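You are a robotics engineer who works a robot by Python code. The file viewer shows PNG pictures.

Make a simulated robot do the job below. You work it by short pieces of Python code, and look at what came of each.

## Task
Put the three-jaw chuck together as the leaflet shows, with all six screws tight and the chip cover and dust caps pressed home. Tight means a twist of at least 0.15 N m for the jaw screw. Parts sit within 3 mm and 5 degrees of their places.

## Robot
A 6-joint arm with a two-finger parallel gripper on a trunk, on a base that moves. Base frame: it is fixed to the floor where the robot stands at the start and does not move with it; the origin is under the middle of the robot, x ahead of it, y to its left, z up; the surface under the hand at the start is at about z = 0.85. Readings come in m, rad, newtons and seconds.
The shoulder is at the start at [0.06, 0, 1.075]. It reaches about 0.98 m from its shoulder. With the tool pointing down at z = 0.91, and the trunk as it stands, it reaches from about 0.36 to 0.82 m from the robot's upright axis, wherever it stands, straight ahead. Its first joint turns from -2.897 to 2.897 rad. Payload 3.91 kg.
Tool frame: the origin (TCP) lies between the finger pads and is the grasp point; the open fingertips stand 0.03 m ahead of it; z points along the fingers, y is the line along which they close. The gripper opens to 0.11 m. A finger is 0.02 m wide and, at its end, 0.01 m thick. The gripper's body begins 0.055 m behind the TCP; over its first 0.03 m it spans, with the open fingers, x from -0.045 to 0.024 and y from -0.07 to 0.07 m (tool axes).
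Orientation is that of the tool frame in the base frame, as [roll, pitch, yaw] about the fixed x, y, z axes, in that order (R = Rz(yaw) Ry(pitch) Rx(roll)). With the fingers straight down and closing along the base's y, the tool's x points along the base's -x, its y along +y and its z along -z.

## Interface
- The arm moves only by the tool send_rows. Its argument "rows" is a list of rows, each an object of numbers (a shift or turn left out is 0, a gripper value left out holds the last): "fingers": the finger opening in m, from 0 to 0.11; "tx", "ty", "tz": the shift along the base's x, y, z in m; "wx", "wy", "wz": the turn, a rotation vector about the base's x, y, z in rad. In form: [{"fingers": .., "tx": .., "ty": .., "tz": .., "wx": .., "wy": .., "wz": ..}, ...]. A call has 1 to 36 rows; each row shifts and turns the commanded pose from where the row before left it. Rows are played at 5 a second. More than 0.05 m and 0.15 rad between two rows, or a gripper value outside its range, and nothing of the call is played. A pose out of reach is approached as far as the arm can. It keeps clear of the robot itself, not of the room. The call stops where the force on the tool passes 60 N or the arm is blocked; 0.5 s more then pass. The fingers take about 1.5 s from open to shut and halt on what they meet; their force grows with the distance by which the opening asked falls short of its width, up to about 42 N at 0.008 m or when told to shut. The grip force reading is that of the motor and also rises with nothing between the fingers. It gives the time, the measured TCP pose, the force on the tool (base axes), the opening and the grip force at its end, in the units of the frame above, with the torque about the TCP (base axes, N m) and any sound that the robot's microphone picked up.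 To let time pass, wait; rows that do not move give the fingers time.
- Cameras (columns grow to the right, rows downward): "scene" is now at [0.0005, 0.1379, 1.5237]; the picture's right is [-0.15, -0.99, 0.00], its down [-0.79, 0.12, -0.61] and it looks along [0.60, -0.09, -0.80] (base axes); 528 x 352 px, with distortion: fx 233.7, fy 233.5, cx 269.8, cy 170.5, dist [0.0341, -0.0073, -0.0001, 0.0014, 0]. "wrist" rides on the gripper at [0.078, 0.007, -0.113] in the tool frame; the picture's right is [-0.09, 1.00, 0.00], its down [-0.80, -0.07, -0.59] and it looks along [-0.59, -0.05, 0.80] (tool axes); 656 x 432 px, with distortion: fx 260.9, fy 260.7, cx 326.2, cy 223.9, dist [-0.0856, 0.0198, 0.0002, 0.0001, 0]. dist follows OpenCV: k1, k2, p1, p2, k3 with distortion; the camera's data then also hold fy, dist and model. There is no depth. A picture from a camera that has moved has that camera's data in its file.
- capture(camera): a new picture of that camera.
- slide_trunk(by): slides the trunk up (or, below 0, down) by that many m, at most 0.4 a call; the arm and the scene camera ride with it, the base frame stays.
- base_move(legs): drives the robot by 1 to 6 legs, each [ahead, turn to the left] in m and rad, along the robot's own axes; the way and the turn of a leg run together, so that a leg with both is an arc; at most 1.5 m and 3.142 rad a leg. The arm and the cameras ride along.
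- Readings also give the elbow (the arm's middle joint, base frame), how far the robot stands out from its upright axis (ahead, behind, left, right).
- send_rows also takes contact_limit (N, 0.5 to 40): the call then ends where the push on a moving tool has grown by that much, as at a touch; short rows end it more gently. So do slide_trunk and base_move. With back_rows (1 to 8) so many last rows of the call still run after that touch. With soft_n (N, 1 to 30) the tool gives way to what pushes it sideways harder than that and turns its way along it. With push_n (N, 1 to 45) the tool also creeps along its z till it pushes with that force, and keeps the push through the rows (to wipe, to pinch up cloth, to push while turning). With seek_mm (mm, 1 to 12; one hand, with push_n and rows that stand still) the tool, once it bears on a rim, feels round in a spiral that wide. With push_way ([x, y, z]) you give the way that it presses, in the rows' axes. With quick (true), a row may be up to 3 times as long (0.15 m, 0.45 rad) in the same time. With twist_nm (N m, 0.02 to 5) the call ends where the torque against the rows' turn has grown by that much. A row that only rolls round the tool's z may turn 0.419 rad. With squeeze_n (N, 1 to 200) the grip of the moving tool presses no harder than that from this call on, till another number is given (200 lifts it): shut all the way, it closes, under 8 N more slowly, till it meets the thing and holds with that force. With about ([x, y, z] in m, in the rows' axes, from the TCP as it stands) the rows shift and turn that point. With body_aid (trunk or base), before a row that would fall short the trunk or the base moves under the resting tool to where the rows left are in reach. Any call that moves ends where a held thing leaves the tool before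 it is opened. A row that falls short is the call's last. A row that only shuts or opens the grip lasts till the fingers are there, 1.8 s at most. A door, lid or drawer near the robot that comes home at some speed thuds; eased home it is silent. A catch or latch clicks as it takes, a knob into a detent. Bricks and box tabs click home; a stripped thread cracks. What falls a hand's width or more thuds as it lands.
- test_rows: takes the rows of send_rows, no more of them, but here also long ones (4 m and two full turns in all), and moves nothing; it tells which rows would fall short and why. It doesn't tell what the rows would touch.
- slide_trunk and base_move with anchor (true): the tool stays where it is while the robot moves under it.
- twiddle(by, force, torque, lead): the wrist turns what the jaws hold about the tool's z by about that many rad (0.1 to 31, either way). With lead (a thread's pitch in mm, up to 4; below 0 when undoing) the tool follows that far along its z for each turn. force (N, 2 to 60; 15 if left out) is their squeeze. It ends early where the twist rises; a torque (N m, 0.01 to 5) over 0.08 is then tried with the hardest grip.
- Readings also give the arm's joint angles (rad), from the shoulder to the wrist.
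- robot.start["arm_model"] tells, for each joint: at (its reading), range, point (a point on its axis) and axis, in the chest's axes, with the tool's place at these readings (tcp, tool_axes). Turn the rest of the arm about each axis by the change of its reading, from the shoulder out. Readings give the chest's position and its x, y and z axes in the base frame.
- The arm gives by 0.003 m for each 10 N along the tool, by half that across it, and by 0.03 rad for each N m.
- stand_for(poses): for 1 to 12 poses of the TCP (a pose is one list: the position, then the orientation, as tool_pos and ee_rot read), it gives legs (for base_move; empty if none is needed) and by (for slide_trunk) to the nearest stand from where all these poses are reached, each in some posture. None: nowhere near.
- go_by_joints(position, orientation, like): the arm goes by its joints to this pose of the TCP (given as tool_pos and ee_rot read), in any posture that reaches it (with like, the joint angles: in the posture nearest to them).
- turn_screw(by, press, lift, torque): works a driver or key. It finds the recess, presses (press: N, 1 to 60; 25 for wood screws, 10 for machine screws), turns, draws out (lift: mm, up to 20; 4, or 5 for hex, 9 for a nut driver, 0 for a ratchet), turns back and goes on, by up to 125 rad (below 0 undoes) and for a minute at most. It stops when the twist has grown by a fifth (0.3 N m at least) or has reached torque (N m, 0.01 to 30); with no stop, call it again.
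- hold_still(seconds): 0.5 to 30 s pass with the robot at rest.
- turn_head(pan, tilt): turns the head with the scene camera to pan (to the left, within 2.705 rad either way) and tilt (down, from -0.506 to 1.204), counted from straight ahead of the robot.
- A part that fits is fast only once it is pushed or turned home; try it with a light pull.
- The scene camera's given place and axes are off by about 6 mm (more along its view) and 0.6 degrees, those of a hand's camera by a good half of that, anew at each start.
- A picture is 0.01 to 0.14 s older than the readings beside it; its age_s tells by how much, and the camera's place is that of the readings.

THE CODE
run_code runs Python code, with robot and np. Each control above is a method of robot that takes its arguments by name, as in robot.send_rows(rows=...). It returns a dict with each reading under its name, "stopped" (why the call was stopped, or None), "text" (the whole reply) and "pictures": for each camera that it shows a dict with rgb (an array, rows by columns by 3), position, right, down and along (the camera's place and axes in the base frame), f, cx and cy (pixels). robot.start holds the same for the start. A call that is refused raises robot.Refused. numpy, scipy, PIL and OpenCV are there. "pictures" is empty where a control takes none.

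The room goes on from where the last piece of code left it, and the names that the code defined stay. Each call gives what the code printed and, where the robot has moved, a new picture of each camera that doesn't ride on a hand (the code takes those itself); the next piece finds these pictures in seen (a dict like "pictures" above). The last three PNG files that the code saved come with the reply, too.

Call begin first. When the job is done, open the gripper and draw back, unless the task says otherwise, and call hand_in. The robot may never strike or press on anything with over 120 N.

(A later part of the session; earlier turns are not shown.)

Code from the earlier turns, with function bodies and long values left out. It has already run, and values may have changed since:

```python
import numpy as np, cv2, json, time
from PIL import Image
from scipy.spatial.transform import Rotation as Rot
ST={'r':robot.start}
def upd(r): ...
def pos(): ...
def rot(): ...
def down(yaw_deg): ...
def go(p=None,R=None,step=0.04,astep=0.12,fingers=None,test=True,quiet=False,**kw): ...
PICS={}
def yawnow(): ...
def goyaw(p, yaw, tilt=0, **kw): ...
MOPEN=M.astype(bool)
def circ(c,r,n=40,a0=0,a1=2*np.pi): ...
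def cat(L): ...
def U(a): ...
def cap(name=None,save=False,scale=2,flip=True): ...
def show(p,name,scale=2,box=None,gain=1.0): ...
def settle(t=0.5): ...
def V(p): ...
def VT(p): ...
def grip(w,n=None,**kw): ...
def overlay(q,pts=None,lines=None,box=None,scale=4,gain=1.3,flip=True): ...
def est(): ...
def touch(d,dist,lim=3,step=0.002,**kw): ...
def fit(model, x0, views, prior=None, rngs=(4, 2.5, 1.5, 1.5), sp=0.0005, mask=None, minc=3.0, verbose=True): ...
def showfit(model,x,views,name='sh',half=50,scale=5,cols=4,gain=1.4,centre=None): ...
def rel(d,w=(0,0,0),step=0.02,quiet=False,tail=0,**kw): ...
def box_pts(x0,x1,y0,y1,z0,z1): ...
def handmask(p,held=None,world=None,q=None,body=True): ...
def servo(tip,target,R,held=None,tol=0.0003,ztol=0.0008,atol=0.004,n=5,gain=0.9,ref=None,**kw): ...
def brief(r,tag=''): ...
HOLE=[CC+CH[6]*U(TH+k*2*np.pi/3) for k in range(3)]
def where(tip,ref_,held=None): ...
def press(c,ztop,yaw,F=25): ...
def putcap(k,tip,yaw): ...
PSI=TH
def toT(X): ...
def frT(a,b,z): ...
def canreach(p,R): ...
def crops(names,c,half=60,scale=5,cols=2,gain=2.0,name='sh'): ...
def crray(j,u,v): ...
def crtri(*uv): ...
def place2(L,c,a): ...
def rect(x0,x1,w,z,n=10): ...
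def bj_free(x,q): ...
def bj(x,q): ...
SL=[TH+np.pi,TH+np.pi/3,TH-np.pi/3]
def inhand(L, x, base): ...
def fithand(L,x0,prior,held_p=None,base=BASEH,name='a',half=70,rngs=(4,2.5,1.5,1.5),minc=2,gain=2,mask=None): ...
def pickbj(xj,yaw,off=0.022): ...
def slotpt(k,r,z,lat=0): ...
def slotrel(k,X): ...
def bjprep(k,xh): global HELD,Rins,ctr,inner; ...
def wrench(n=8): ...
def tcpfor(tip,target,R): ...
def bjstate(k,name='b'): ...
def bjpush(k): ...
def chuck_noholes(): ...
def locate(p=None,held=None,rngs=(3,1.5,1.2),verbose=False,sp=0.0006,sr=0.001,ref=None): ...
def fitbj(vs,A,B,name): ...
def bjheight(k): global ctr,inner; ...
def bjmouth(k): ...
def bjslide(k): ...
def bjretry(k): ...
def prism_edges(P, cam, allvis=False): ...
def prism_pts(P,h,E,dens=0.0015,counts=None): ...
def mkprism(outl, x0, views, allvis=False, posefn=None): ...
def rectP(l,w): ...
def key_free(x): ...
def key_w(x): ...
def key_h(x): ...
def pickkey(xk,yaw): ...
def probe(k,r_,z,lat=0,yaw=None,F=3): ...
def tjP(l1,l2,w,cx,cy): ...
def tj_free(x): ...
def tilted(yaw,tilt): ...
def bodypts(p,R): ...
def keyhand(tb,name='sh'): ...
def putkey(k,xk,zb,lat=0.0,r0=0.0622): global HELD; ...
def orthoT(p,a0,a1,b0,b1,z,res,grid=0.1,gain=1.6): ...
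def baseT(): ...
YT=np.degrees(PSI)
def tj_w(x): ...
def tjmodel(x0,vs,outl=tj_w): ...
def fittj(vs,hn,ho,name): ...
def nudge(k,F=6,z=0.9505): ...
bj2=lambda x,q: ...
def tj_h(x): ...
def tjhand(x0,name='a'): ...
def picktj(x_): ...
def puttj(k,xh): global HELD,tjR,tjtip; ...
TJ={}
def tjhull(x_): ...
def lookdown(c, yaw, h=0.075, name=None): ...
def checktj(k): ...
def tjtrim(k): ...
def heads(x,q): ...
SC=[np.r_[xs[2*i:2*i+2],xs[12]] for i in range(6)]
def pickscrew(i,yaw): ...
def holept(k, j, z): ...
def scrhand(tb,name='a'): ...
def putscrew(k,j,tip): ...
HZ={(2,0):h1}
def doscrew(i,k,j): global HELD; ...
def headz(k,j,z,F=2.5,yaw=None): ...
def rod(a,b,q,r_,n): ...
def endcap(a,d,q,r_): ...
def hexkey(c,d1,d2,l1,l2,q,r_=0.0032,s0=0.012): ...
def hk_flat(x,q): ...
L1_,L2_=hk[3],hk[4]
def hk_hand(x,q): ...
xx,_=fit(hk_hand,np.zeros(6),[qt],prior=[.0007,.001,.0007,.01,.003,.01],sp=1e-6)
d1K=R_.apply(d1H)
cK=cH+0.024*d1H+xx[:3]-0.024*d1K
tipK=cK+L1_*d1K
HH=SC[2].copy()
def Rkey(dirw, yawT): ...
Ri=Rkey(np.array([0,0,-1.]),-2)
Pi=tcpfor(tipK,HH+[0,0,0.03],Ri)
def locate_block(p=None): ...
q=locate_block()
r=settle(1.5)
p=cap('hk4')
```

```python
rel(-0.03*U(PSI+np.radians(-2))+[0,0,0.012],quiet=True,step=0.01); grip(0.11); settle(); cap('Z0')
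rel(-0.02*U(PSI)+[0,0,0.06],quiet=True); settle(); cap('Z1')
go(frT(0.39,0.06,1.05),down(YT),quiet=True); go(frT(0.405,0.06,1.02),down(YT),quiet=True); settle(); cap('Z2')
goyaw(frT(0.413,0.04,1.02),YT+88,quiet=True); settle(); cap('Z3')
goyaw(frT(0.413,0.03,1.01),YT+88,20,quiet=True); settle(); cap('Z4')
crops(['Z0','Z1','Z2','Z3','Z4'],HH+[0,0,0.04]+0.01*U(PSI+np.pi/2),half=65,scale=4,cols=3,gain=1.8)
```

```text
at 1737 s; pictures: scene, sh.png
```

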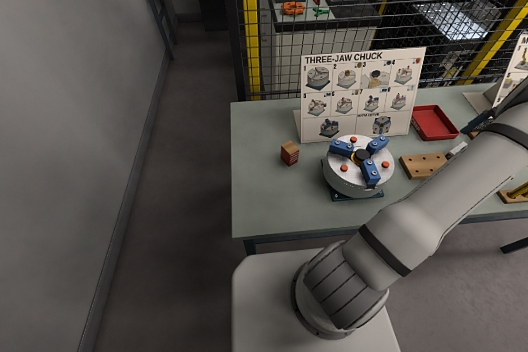

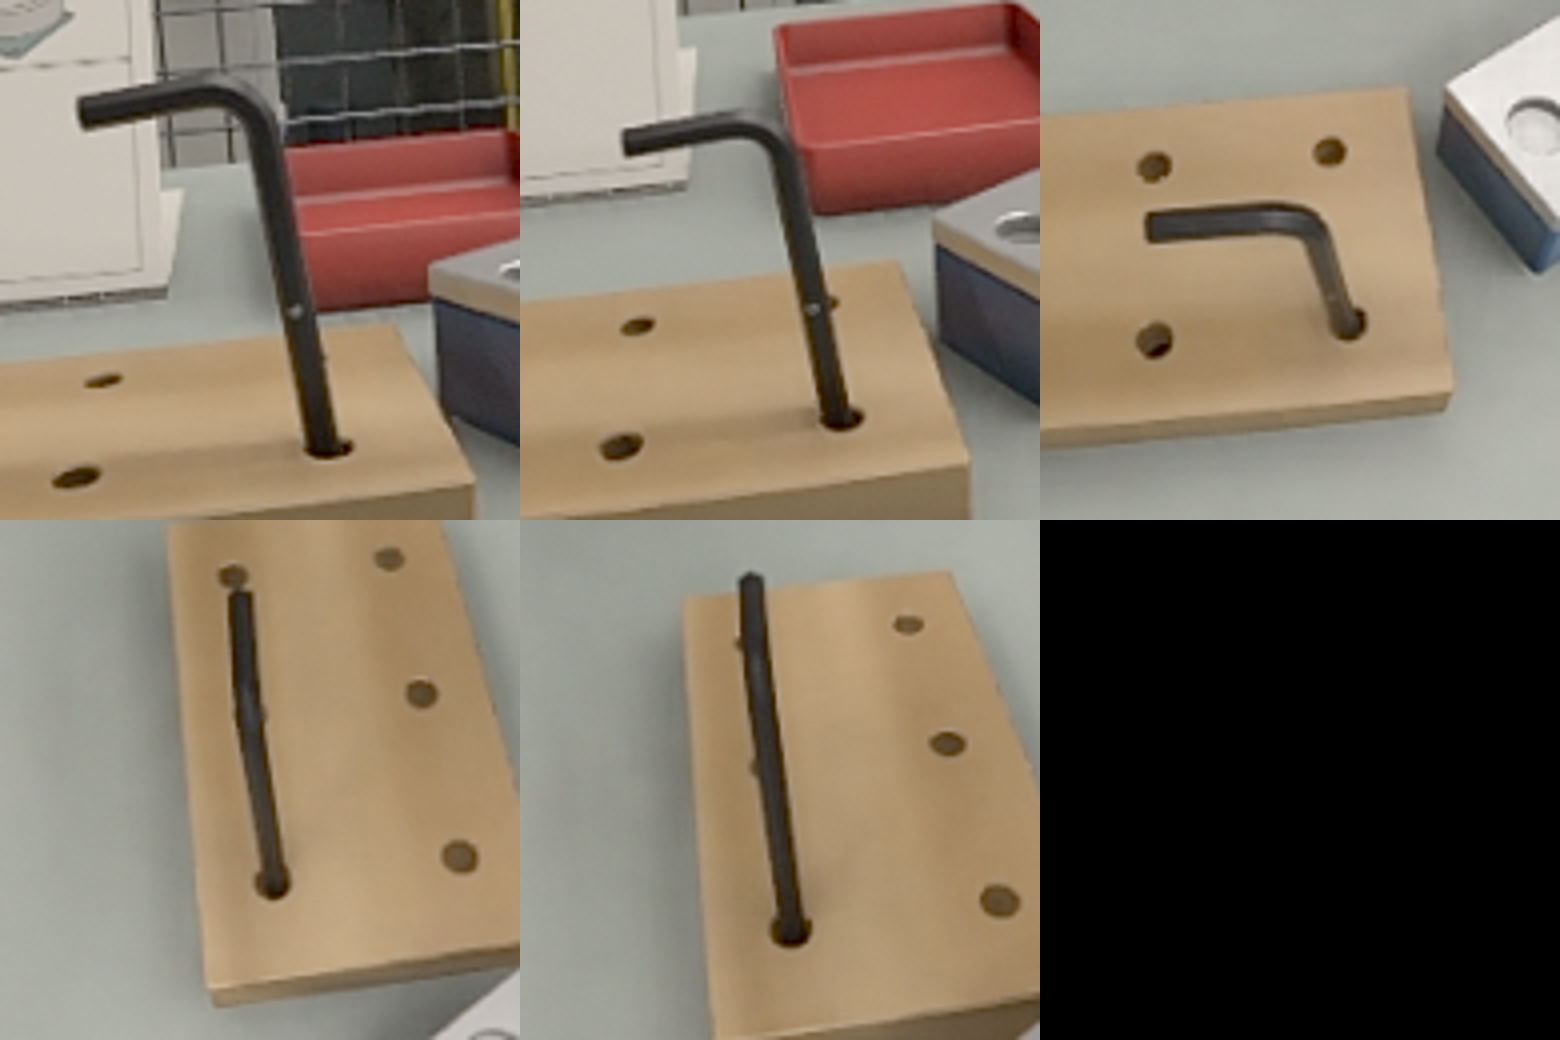

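```python
def keyframe(x):
    # x: tip (3), turn (3) from upright with the short leg toward +Y'
    R=Rot.from_rotvec(x[3:6]); d1=R.apply([0,0,-1.]); d2=R.apply(U(PSI+np.pi/2)); return x[:3]-L1_*d1,d1,d2
def hk_stand(x,q):
    c,d1,d2=keyframe(x)
    return cat(rod(c+0.012*d1,c+(L1_-0.02)*d1,q,0.0032,24)+rod(c+0.011*d2,c+L2_*d2,q,0.0032,8)+[endcap(c+L2_*d2,d2,q,0.0032)]+[circ(np.r_[c_[:2],0.8705],0.0046,12) for c_ in (SC[1],SC[4],SC[5],SC[3])])
def fitstand(names_,x0=None):
    vs=[V(PICS[n_]) for n_ in names_]
    if x0 is None: x0=np.r_[HH+[0,0,-0.016]-0.0013*U(PSI+np.pi/2),-np.radians(9)*U(PSI)]
    x_,vv=fit(hk_stand,x0,vs,prior=[.001,.001,.001,.05,.05,.2],sp=0.0007,rngs=(4,3,2,1.5,1.5),mask=MOPEN); showfit(hk_stand,x_,vv,'sh',half=65,scale=4,cols=3,gain=1.8,centre=HH+[0,0,0.04])
    c,d1,d2=keyframe(x_); print('corner',toT(c),'d1',toT(d1),'d2',toT(d2),'lean',np.degrees(np.arccos(-d1[2]))); return x_
xst=fitstand(['Z0','Z1','Z2','Z3','Z4'])
c,d1,d2=keyframe(xst); Rg=Rot.from_matrix(np.c_[-d2,np.cross(d1,-d2),d1]); Pg=c+0.003*d1
print(canreach(Pg-0.07*d1,Rg),canreach(Pg,Rg))
```

```text
fit [ 0.4142 -0.055   0.8548 -0.1163 -0.0179 -0.0481] n [111, 109, 102, 112, 111] cost/pt 0.11
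corner [0.4105 0.0618 0.9456] d1 [ 0.0441 -0.1088 -0.9931] d2 [ 0.0505  0.993  -0.1066] lean 6.744456142893232
every row is in reach every row is in reach
at 1737 s; pictures: scene, sh.png
```

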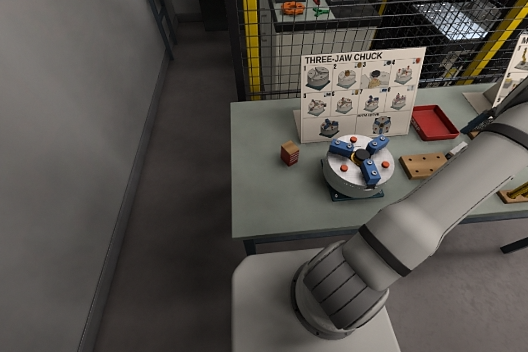

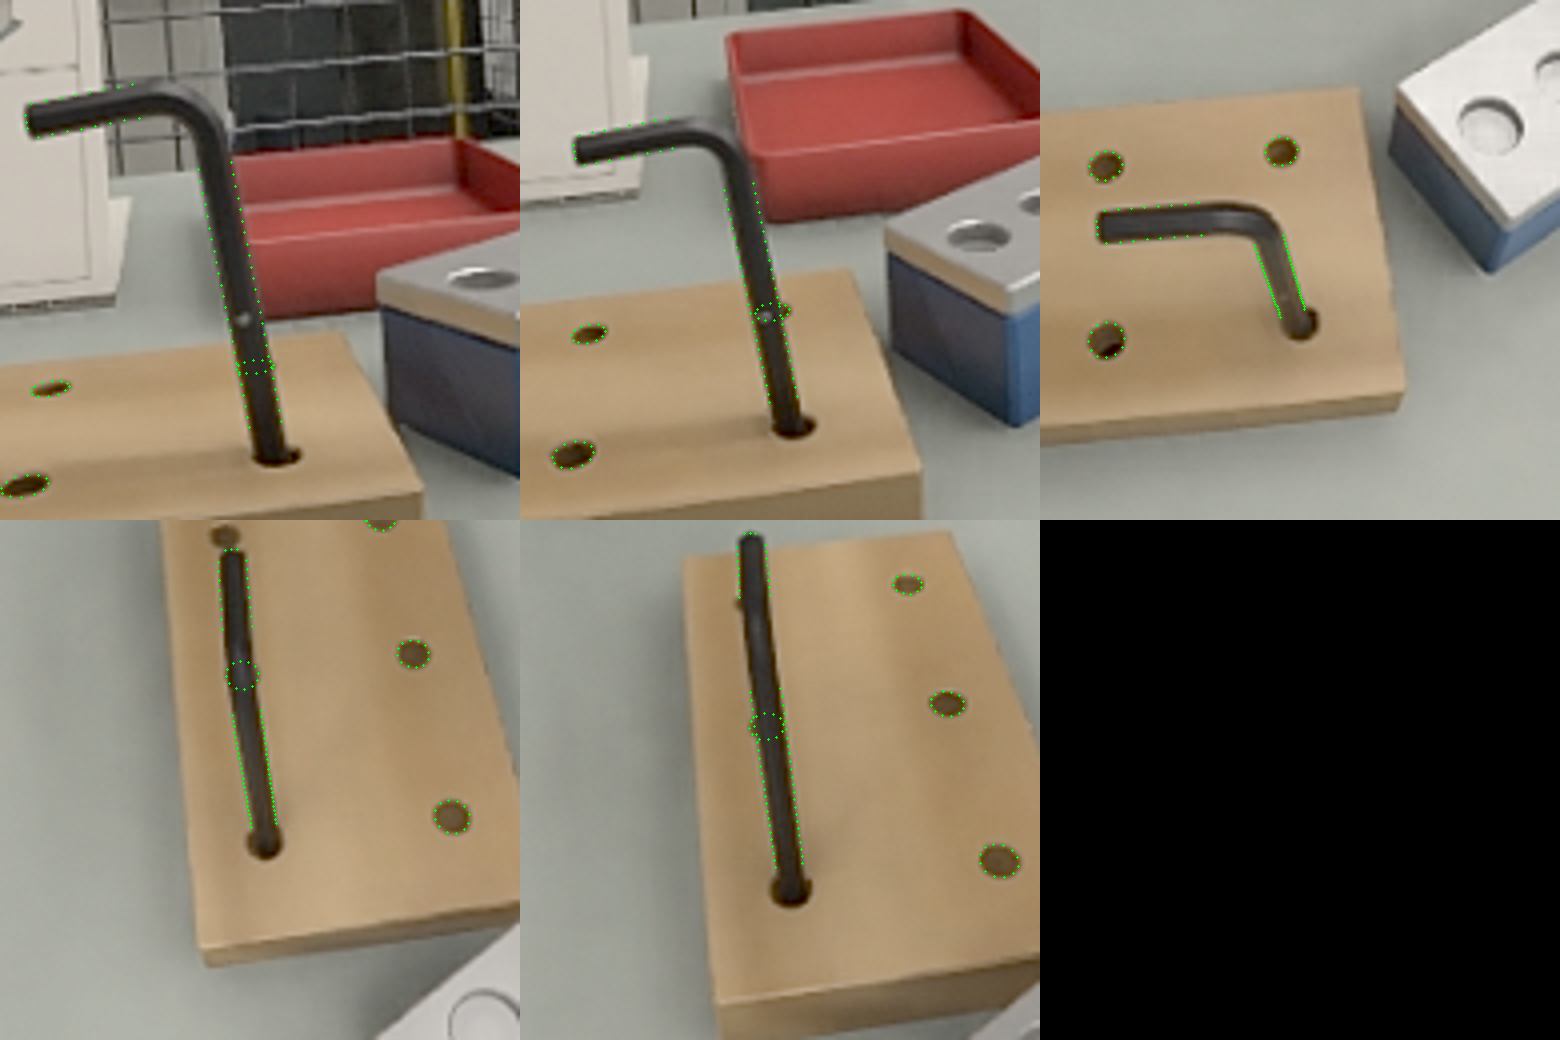

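```python
def locate_stand(p=None):
    p=cap() if p is None else p; q0=V(p)
    x_,vv=fit(lambda x,q: hk_stand(xst,q),[0.0],[q0],sp=0.0008,rngs=(3,2,1.5,1.5),verbose=False,mask=handmask(p))
    q=vv[0]; q['t']=q0['t']+q['position']-q0['position']; return q
def stand_servo(Pg,Rg,tol=0.0004,n=7):
    for i in range(n+1):
        q=locate_stand(); e=Pg-q['t']; dw=(Rg*Rot.from_matrix(q['Rt']).inv()).as_rotvec(); el=q['Rt'].T@e
        print(np.round(el*1000,2),np.round(dw*1000,1))
        if (np.linalg.norm(el[:2])<tol and abs(el[2])<0.0015 and np.linalg.norm(dw)<0.005) or i==n: break
        rel(0.8*e,0.8*dw*(np.linalg.norm(dw)>0.004),quiet=True,tail=1)
    return q
grip(0.032); go(Pg-0.07*d1,Rg,quiet=True); go(Pg-0.04*d1,Rg,quiet=True); go(Pg,Rg,quiet=True,step=0.004,contact_limit=3)
q=stand_servo(Pg,Rg); overlay(q,pts=hk_stand(xst,q)[0],box=(240,170,420,350),scale=5,gain=1.8).save('a.png'); GRIPQ=q
for w in (0.02,0.012): grip(w,0)
r=grip(0.0,3); brief(r); p=cap('hk5'); show(p,'b',5,(240,170,420,350),1.8)
```

```text
[-0.97  3.12  0.93] [ 5.5 -3.1 -5. ]
[-0.06  0.84  0.25] [1.6 8.  2.9]
[ 0.24 -0.5   0.08] [-1.9 -0.4  3.1]
[-0.14 -0.06  0.37] [-2.2 -0.1  3.1]
 t=1748.1 p [ 0.4117 -0.0439  0.943 ] rpy [-3.092 -0.105 -1.881] F [-0.2, -0.9, -0.2] T [-0.01, 0.01, 0.03] w 0.0053 g 42.3 ['mean force: [-0.05, 0.02, 0.15]']
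at 1748 s; pictures: scene, a.png, b.png
```

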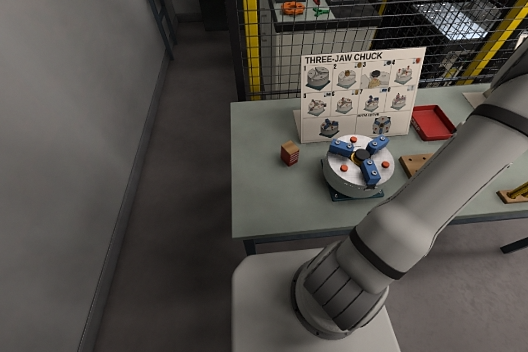

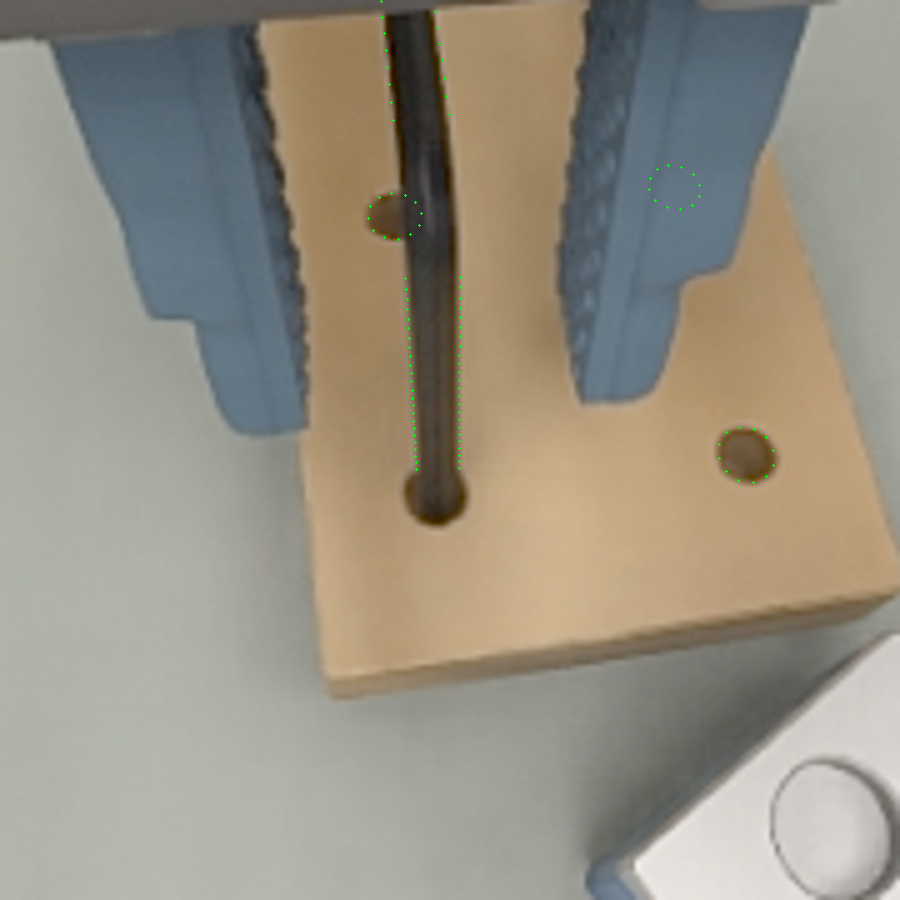

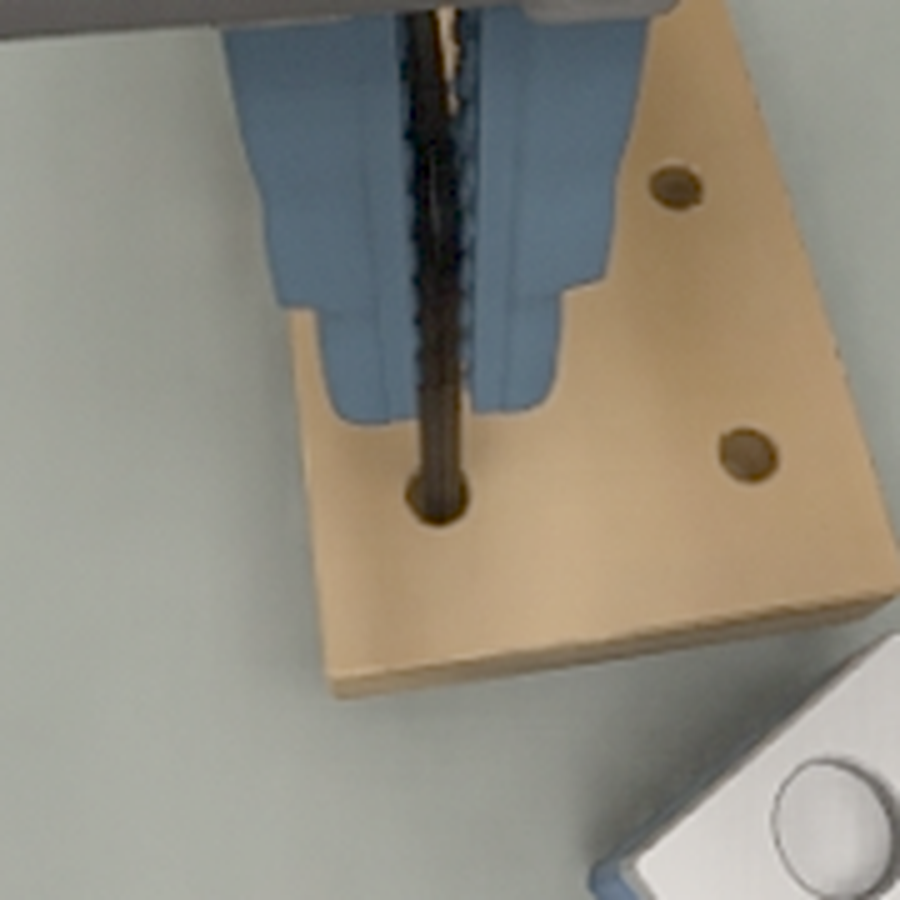

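```python
print(pos(), rot())
print(d1, HZ)
print(TJ, HOLE)
```

```text
[ 0.4117 -0.0439  0.943 ] Rotation.from_matrix(array([[-0.3036, -0.9527,  0.0153],
                            [-0.947 ,  0.2999, -0.1148],
                            [ 0.1048, -0.0493, -0.9933]]))
[ 0.0151 -0.1165 -0.9931] {(2, 0): np.float64(38.62), (2, 1): np.float64(38.58), (1, 0): np.float64(38.37), (1, 1): np.float64(38.03), (0, 0): np.float64(38.31), (0, 1): np.float64(38.36)}
{1: array([0.5461, 0.296 , 0.9924, 3.9327]), 2: array([0.5193, 0.1918, 0.993 , 1.837 ]), 0: array([0.4437, 0.2681, 0.9934, 6.0268])} [array([0.5729, 0.2345, 0.96  ]), array([0.4845, 0.3219, 0.96  ]), array([0.453 , 0.2017, 0.96  ])]
at 1748 s; pictures: none, as the robot has not moved
```

```python
r=rel(-d1*0.012,step=0.002,contact_limit=8)
if not r['stopped']:
    r=rel(-d1*0.025,step=0.005,contact_limit=8)
p=cap('kl1',save=True)
```

```text
 t=1750.1 p [ 0.4124 -0.0432  0.9546] rpy [-3.092 -0.106 -1.881] F [-0.2, -0.8, 0.1] T [-0.03, 0.03, 0.02] w 0.0053 g 42.2 []
 t=1751.5 p [ 0.4117 -0.0392  0.9809] rpy [-3.093 -0.105 -1.881] F [0.5, -0.2, -0.1] T [0.0, -0.02, -0.03] w 0.0053 g 41.7 []
at 1752 s; pictures: scene, kl1.png
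```

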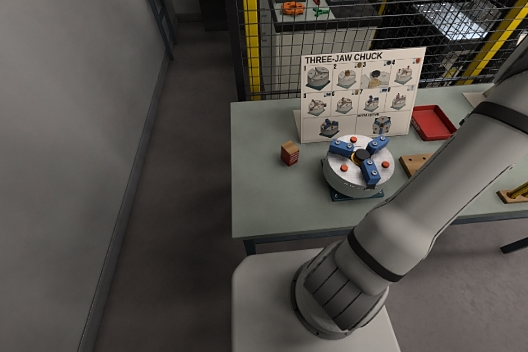

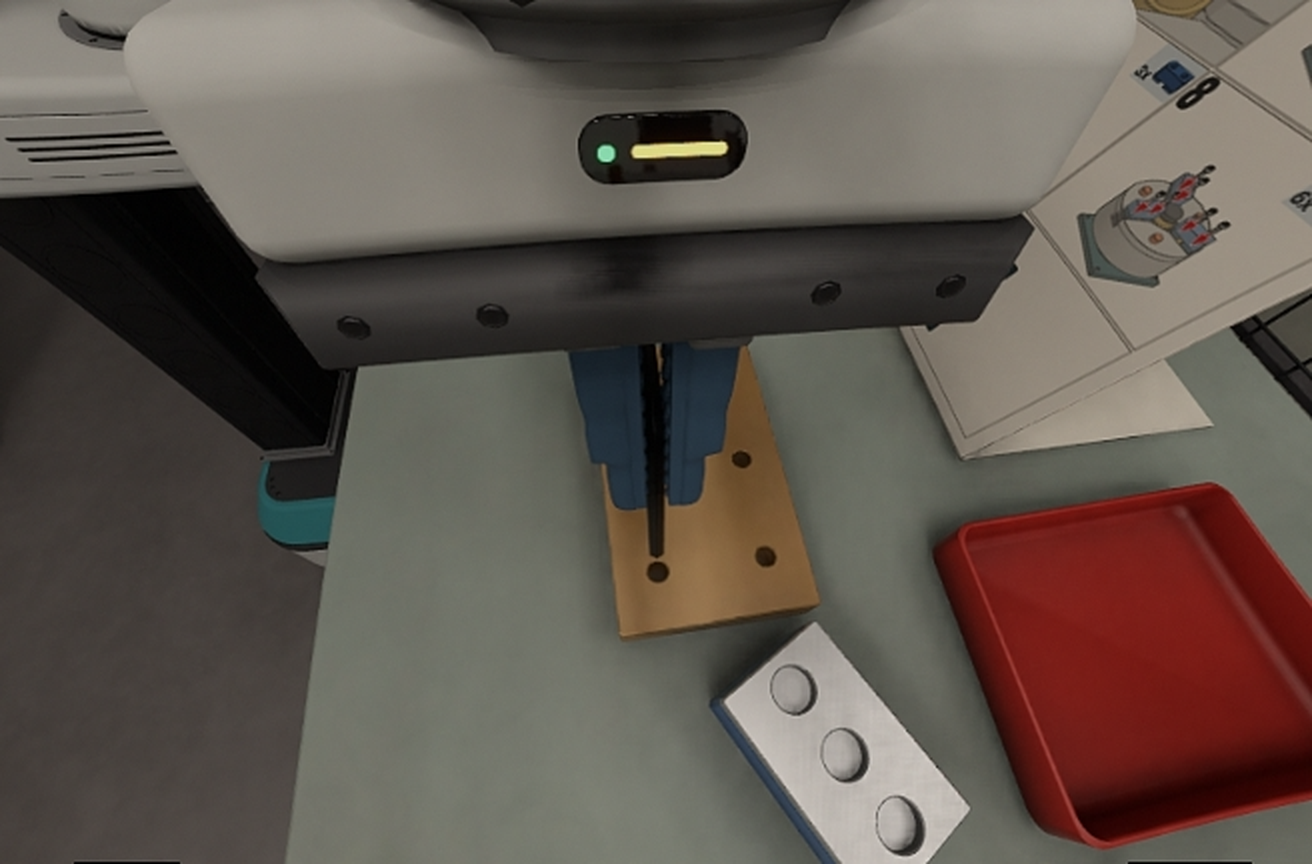

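```python
print(yawnow(), ST['r']['joint angles'])
r=go(pos()+[0,0,0.05])
r=go([0.44,0.03,1.125],down(yawnow()))
p=cap('kl2',save=True)
```

```text
72.22663873589217 [0.956, 0.599, 0.0, 1.637, -0.038, 0.794, -2.456]
 t=1752.6 p [ 0.4138 -0.0397  1.0302] rpy [-3.093 -0.105 -1.881] F [-0.2, 0.7, 0.6] T [0.02, 0.0, -0.02] w 0.0053 g 42.1 []
 t=1754.2 p [0.4398 0.0282 1.1249] rpy [ 3.139 -0.002 -1.88 ] F [-0.1, -0.1, -0.1] T [-0.02, -0.04, -0.02] w 0.0053 g 42.4 []
at 1754 s; pictures: scene, kl2.png
```

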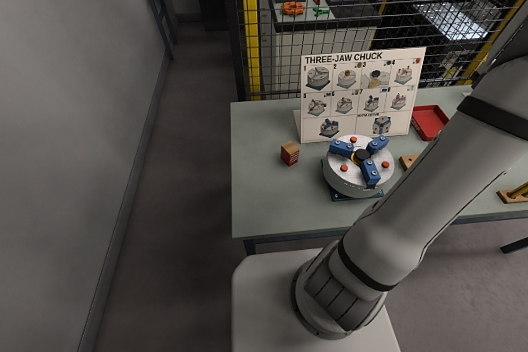

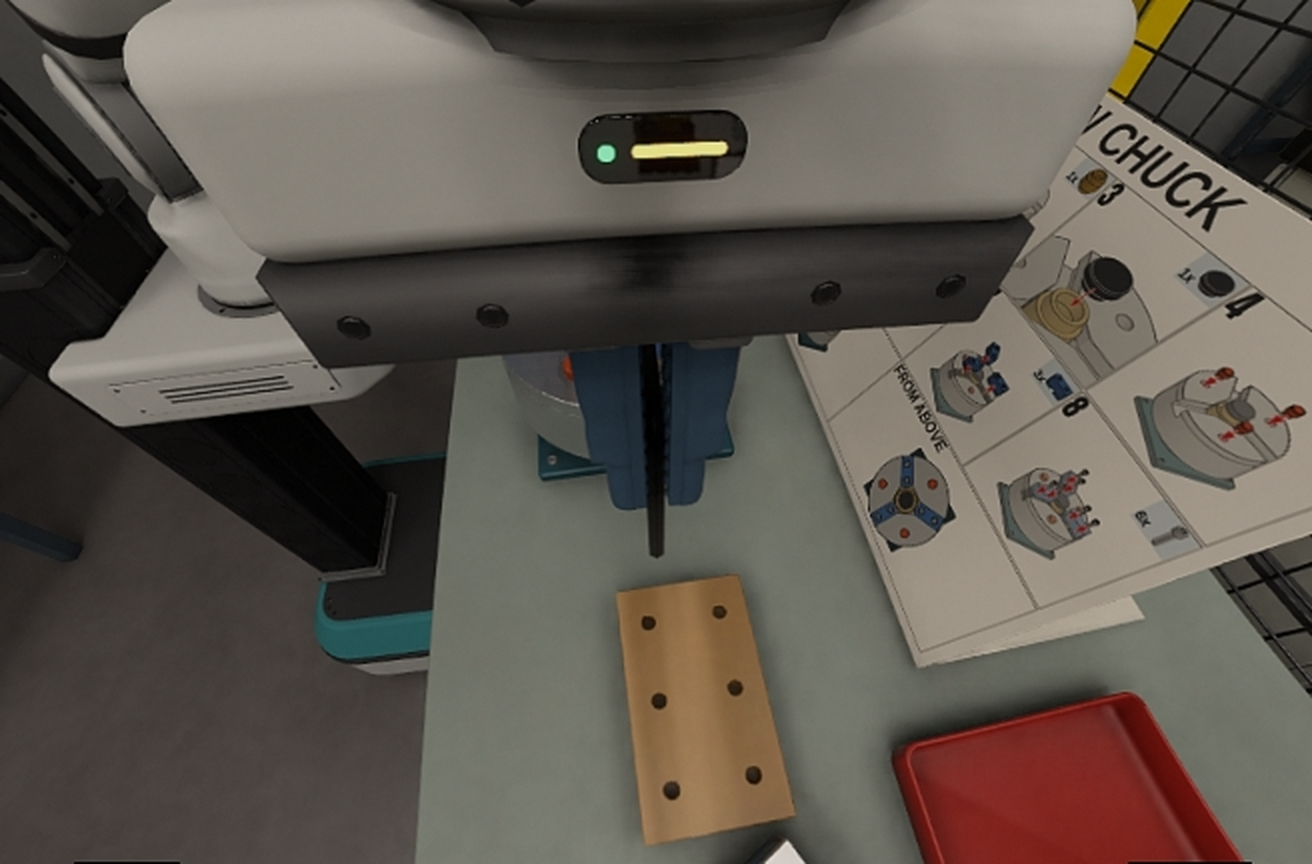

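```python
qt=VT(PICS['kl2'])
tipT=np.array([0,-0.0003,0.088])
X,T=cat(rod(np.array([0,-0.0003,0.0]),tipT,qt,0.0032,25)+[endcap(tipT,np.array([0,0,1.]),qt,0.0032)])
overlay(qt,pts=X,box=(290,165,370,290),scale=9,gain=2.0).save('ov.png')
def km(x,q):
    a=np.array([0,x[0],0.035]); b=np.array([0,x[1],x[2]]); d=(b-a)/np.linalg.norm(b-a)
    return cat(rod(a,b,q,x[3],20)+[endcap(b,d,q,x[3])])
x,_=fit(km,[0,0,0.088,0.0032],[qt,VT(PICS['kl1'])],prior=[0.003,0.003,0.01,0.001],sp=1e-5)
```

```text
fit [-0.0004 -0.0005  0.0893  0.0029] n [43, 43] cost/pt 0.02
at 1754 s; pictures: ov.png
```

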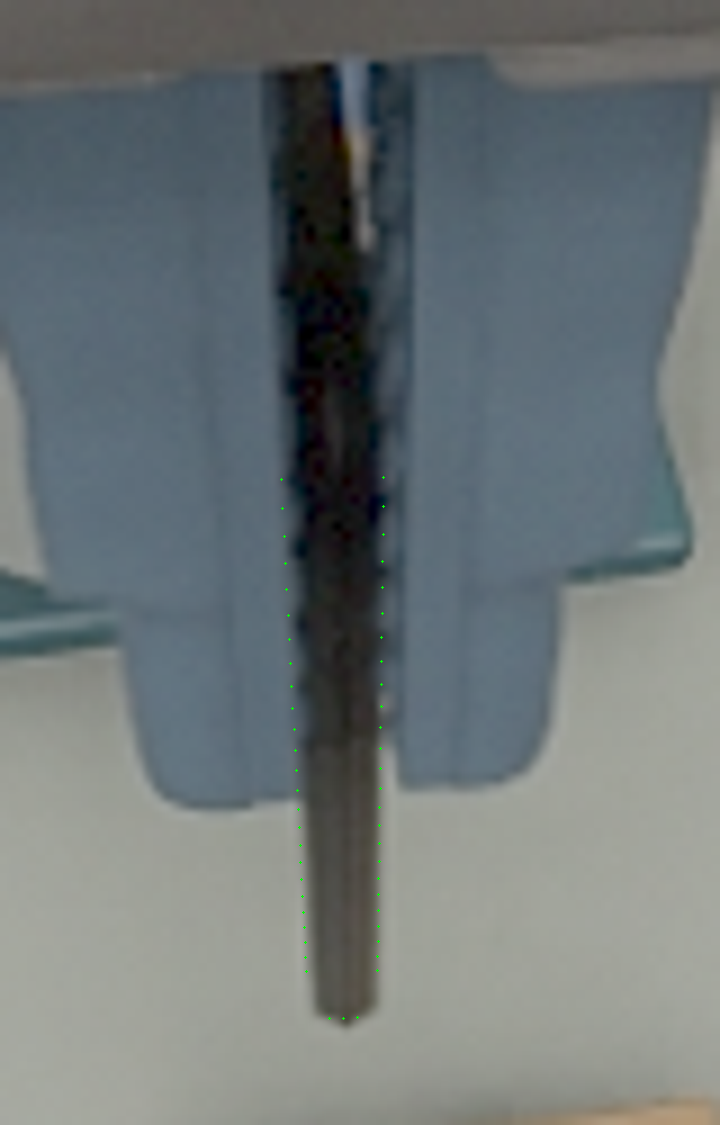

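```python
tipT=np.array([0,-0.0005,0.089])
HKEY=[box_pts(-0.006,0.006,-0.005,0.005,0.0,0.094)]
c=np.r_[TJ[0][:2],1.03]
r=goyaw(tcpfor(tipT,c,down(-45)),-45,quiet=False)
q=locate(cap('k0a'),held=HKEY,verbose=True)
print(q['t']-pos(), slotrel(0,q['t']+q['Rt']@tipT))
overlay(q,pts=q['used'],scale=2).save('ov.png')
print(ST['r']['text'])
```

```text
t=1757.6 p [0.4413 0.2695 1.1185] rpy [-3.137  0.002  2.357] F [-0.6, 0.6, -0.5] T [0.0, 0.0, -0.01] w 0.0053 g 42.1 []
locate e [ 0.9775 -0.6944 -0.404  -0.5561 -0.44    1.312 ] n 234 cost/pt 0.08
[ 0.0012 -0.0023  0.0002] [62.78  2.34 69.75]
t: 1757.6
tool_pos: [0.4413, 0.2695, 1.1185]
ee_rot: [-3.137, 0.002, 2.357]
contact_force: [-0.6, 0.6, -0.5]
wrist_torque: [0.0, 0.0, -0.01]
gripper_width: 0.0053
grasp_force: 42.1
joint angles: [0.567, -0.087, 0.0, 2.183, -0.003, 1.044, -0.042]
elbow: [0.2139, 0.517, 1.4738]
joints allow a turn about the tool's z of: [2.967, -2.967]
trunk travel left (down, up): [-0.5, 0.11]
robot x, y, heading: [0.1511, 0.5357, -0.259]
stands out: [0.405, 0.26, 0.263, 0.263]
chest position: [0.1538, 0.5363, 1.0752]
chest axes: [[0.966, -0.2585, 0.0001], [0.2585, 0.966, -0.0002], [-0.0001, 0.0002, 1.0]]
head pan, tilt: [-0.099, 0.949]
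at 1758 s; pictures: scene, ov.png
```

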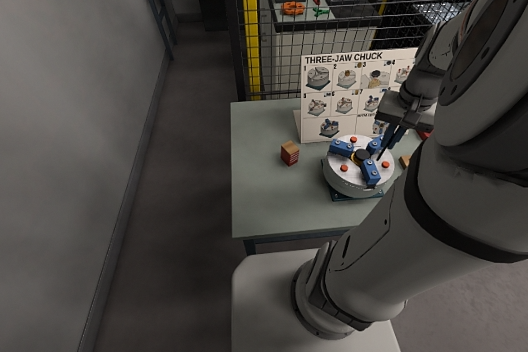

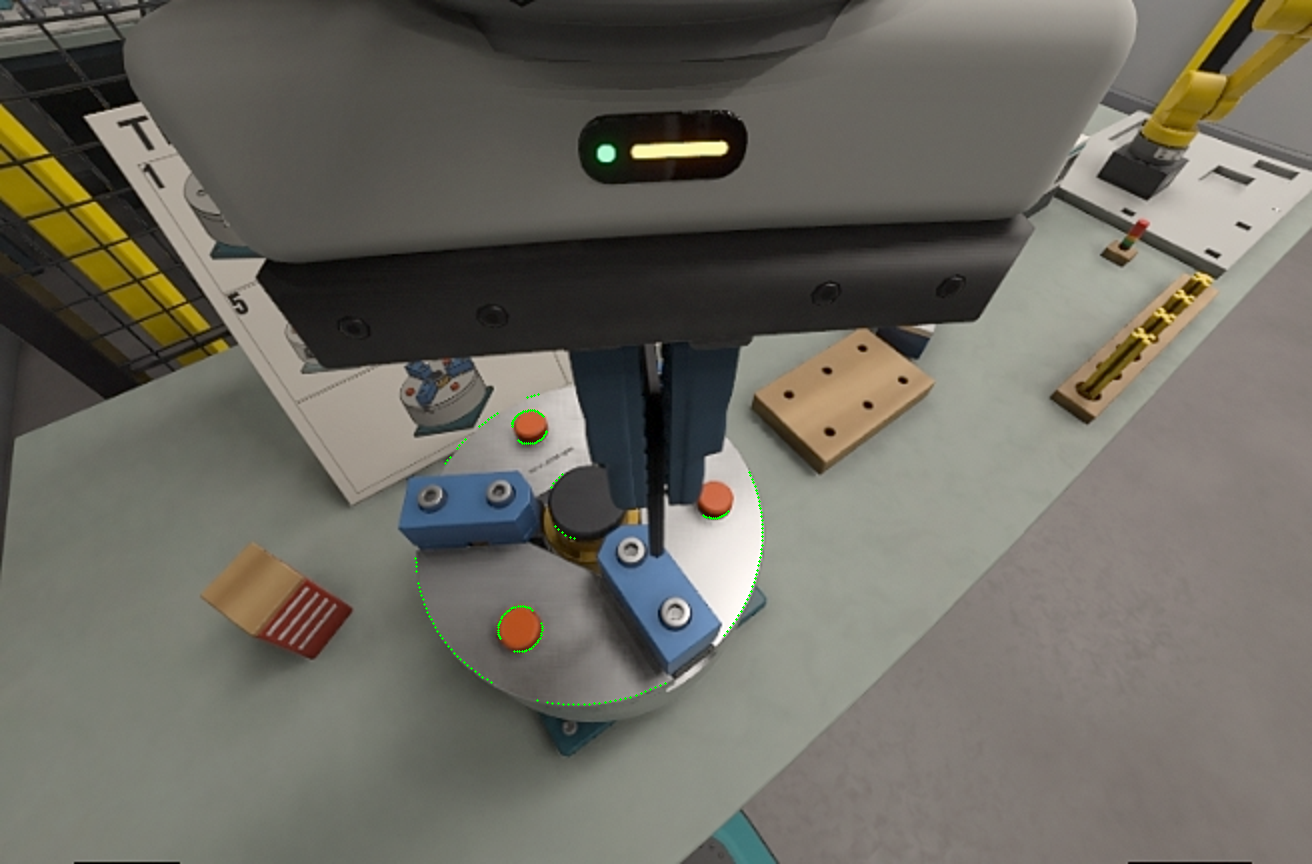

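```python
c=np.r_[TJ[0][:2],0.999]
q=servo(tipT,c,down(-45),HKEY,tol=0.0008,ztol=0.001,n=4,atol=0.008)
r=touch([0,0,-1],0.012,2.0,0.0005); brief(r)
q=locate(cap('k0t'),held=HKEY,verbose=True); print('tip',slotrel(0,q['t']+q['Rt']@tipT))
rel([0,0,0.012],quiet=True)
show(PICS['k0t'],'k0t',scale=5,box=(230,200,430,350),gain=1.3)
```

```text
servo off mm [0.24 0.48 0.23] mrad [-2.8  1.4  3.9] it 2 F [0.2, 0.4, -0.1]
 t=1763.4 p [0.444  0.2704 1.0806] rpy [-3.138  0.001  2.361] F [-0.4, -0.8, 0.9] T [0.04, 0.01, -0.02] w 0.0053 g 41.9 ["stopped in row 16: the force on the tool changed by as much as was asked; the commanded pose now lies on the row's line, as far along as the tool got"]
locate e [ 0.1435 -0.6586  0.2066 -0.4223 -0.0884 -0.3741] n 187 cost/pt 0.07
tip [61.87 -0.22 32.58]
at 1764 s; pictures: scene, k0t.png
```

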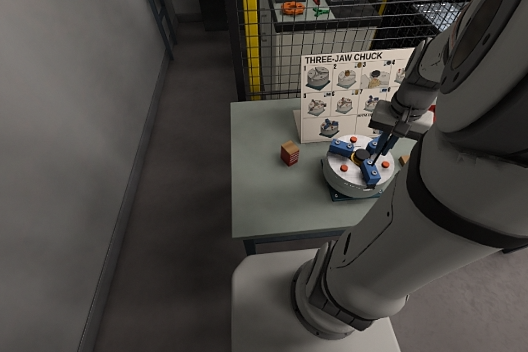

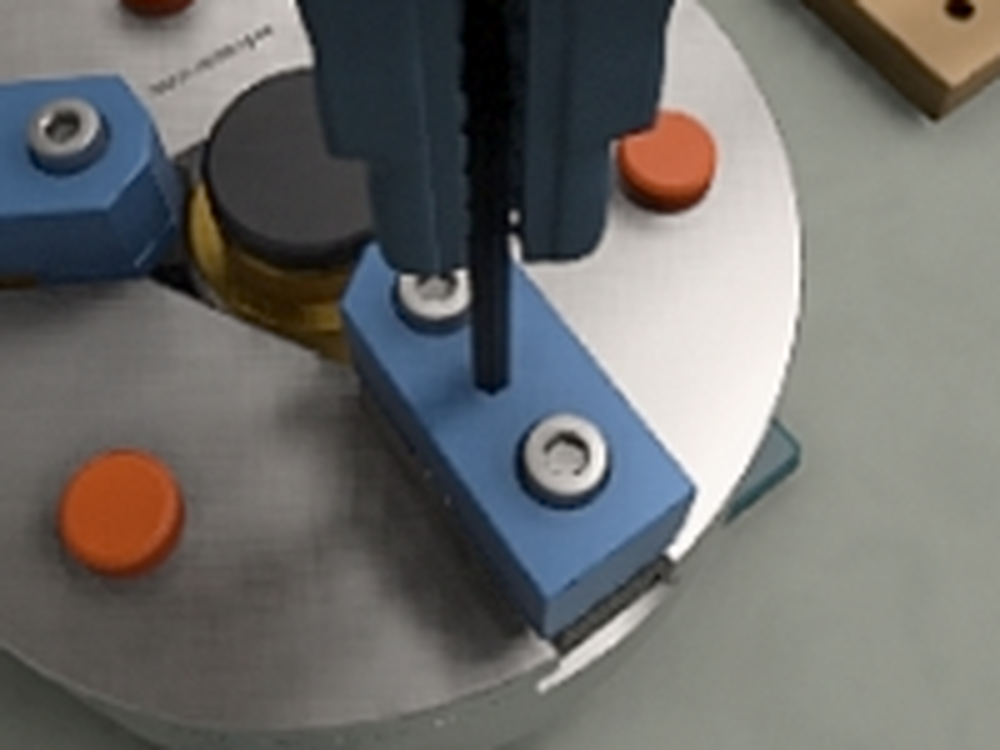

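```python
tipT=np.array([0,-0.0005,0.0886])
def overscrew(k,j,yaw=-45,h=0.005):
    z=0.960+HZ[(k,j)]/1000+h
    c=holept(k,j,z)
    if np.linalg.norm(pos()[:2]-c[:2])>0.004:
        zt=max(pos()[2],1.10)
        if pos()[2]<zt-0.002: go(np.r_[pos()[:2],zt],quiet=True)
        goyaw(np.r_[c[:2],zt],yaw,quiet=True)
    q=servo(tipT,c,down(yaw),HKEY,tol=0.0005,ztol=0.001,n=5,atol=0.006)
    return q
q=overscrew(0,1)
p=cap('s01'); q=locate(p,HKEY)
th=np.linspace(0,2*np.pi,40)
L=[holept(k,j,0.960+HZ[(k,j)]/1000)+0.0065*np.c_[np.cos(th),np.sin(th),0*th] for k in range(3) for j in range(2)]
overlay(q,lines=L,box=(230,200,430,350),scale=6).save('ov.png')
```

```text
servo off mm [ 0.05  0.18 -0.55] mrad [-3.4  1.2  3.6] it 2 F [0.3, -1.0, -0.3]
at 1767 s; pictures: scene, ov.png
```

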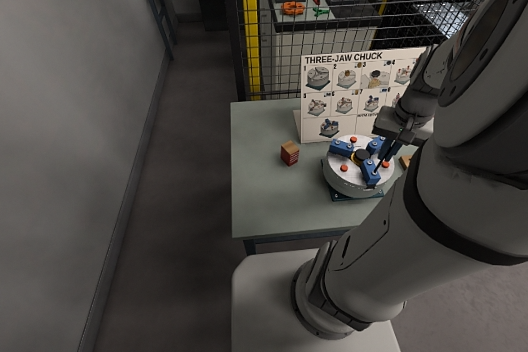

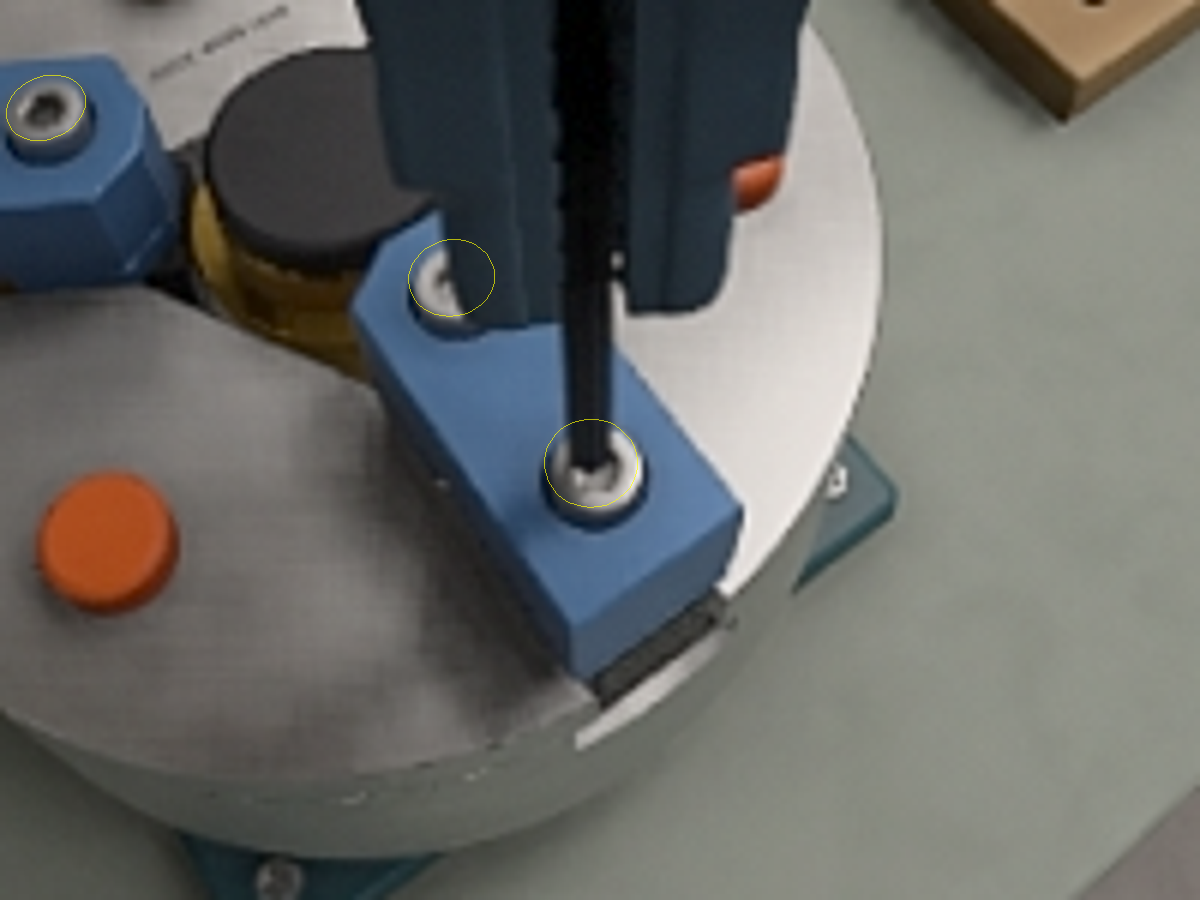

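```python
r=upd(robot.turn_screw(by=40,press=10,lift=5,torque=0.25)); print(r['text'])
p=cap('s01b'); q=locate(p,HKEY,verbose=True); print('tip',slotrel(0,q['t']+q['Rt']@tipT),'yaw',yawnow(), 'z axis',q['Rt'][:,2])
overlay(q,lines=L,box=(200,170,460,370),scale=5).save('ov.png')
```

```text
t: 1829.5
tool_pos: [0.4256, 0.2754, 1.0844]
ee_rot: [-3.125, 0.006, 2.9]
contact_force: [0.2, -0.7, -0.3]
mean force: [-0.2, 0.01, 3.4]
wrist_torque: [-0.01, 0.01, 0.0]
gripper_width: 0.0053
grasp_force: 41.8
joint angles: [0.586, -0.091, 0.0, 2.29, -0.012, 0.929, -0.6]
elbow: [0.2145, 0.5206, 1.4761]
trunk travel left (down, up): [-0.499, 0.111]
robot x, y, heading: [0.1511, 0.5357, -0.259]
stands out: [0.387, 0.26, 0.263, 0.263]
chest position: [0.1538, 0.5361, 1.0752]
chest axes: [[0.966, -0.2586, 0.0], [0.2586, 0.966, 0.0], [0.0, 0.0, 1.0]]
head pan, tilt: [-0.099, 0.949]
turned: 0.0
stopped: the bit has found no recess
locate e [ 0.3734  0.3835  0.4842 -0.2738 -0.081   0.0166] n 193 cost/pt 0.04
tip [80.78  0.42 36.16] yaw -13.842239412061277 z axis [ 0.0016 -0.018  -0.9998]
at 1830 s; pictures: scene, ov.png
```

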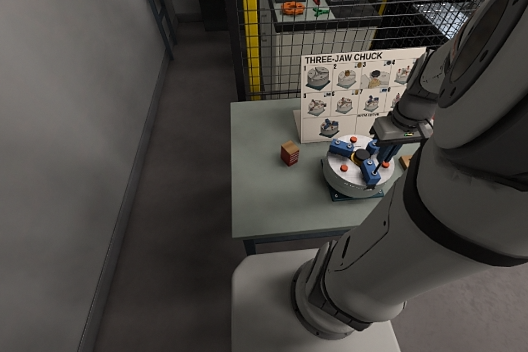

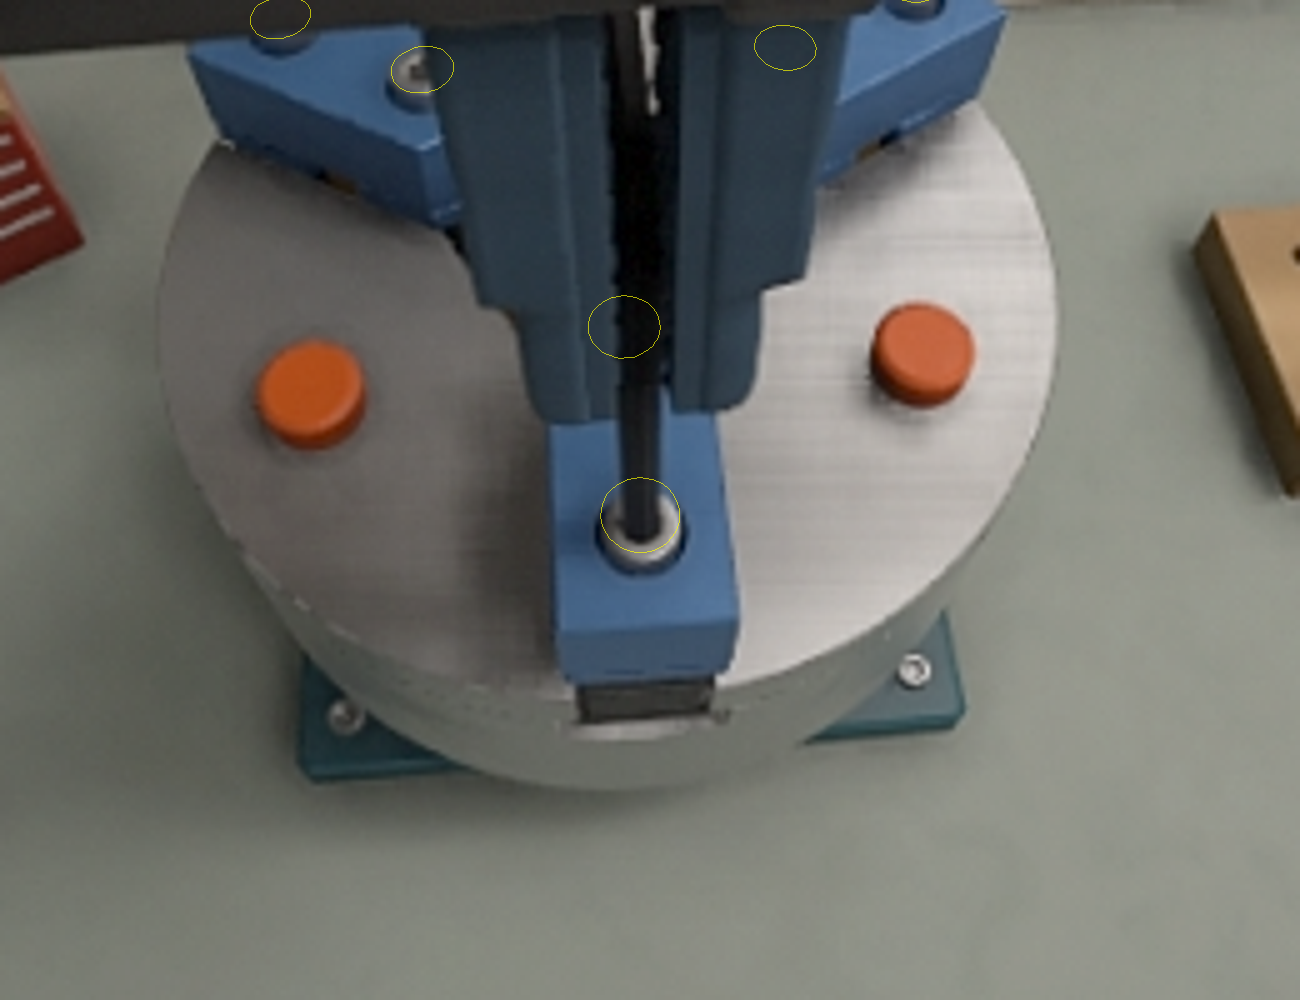

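```python
r=rel([0,0,0.012],step=0.002,contact_limit=6)
r=rel([0,0,0.01]); 
r=rel(0.012*U(SL[0]+np.pi/2))
p=cap('s01c'); q2=locate(p,HKEY,verbose=True)
S=Image.new('RGB',(1400,1000))
S.paste(overlay(q,box=(295,240,365,340),scale=10,gain=1.6),(0,0))
S.paste(overlay(q2,lines=L,box=(280,230,350,330),scale=10,gain=1.6),(700,0)); S.save('ov.png')
```

```text
 t=1831.1 p [0.4258 0.2758 1.096 ] rpy [-3.125  0.008  2.9  ] F [-0.7, 0.3, 0.6] T [0.0, -0.01, 0.01] w 0.0053 g 41.8 []
 t=1831.7 p [0.4245 0.2757 1.1067] rpy [-3.125  0.008  2.9  ] F [-0.2, -0.1, -0.1] T [-0.03, -0.02, 0.02] w 0.0053 g 42.1 []
 t=1832.3 p [0.4222 0.2648 1.1066] rpy [-3.125  0.008  2.9  ] F [-0.1, 0.7, -0.4] T [-0.01, 0.02, 0.05] w 0.0053 g 41.9 []
locate e [ 0.6512 -0.8525 -0.0763 -0.4066 -0.163  -0.7413] n 180 cost/pt 0.05
at 1832 s; pictures: scene, ov.png
```

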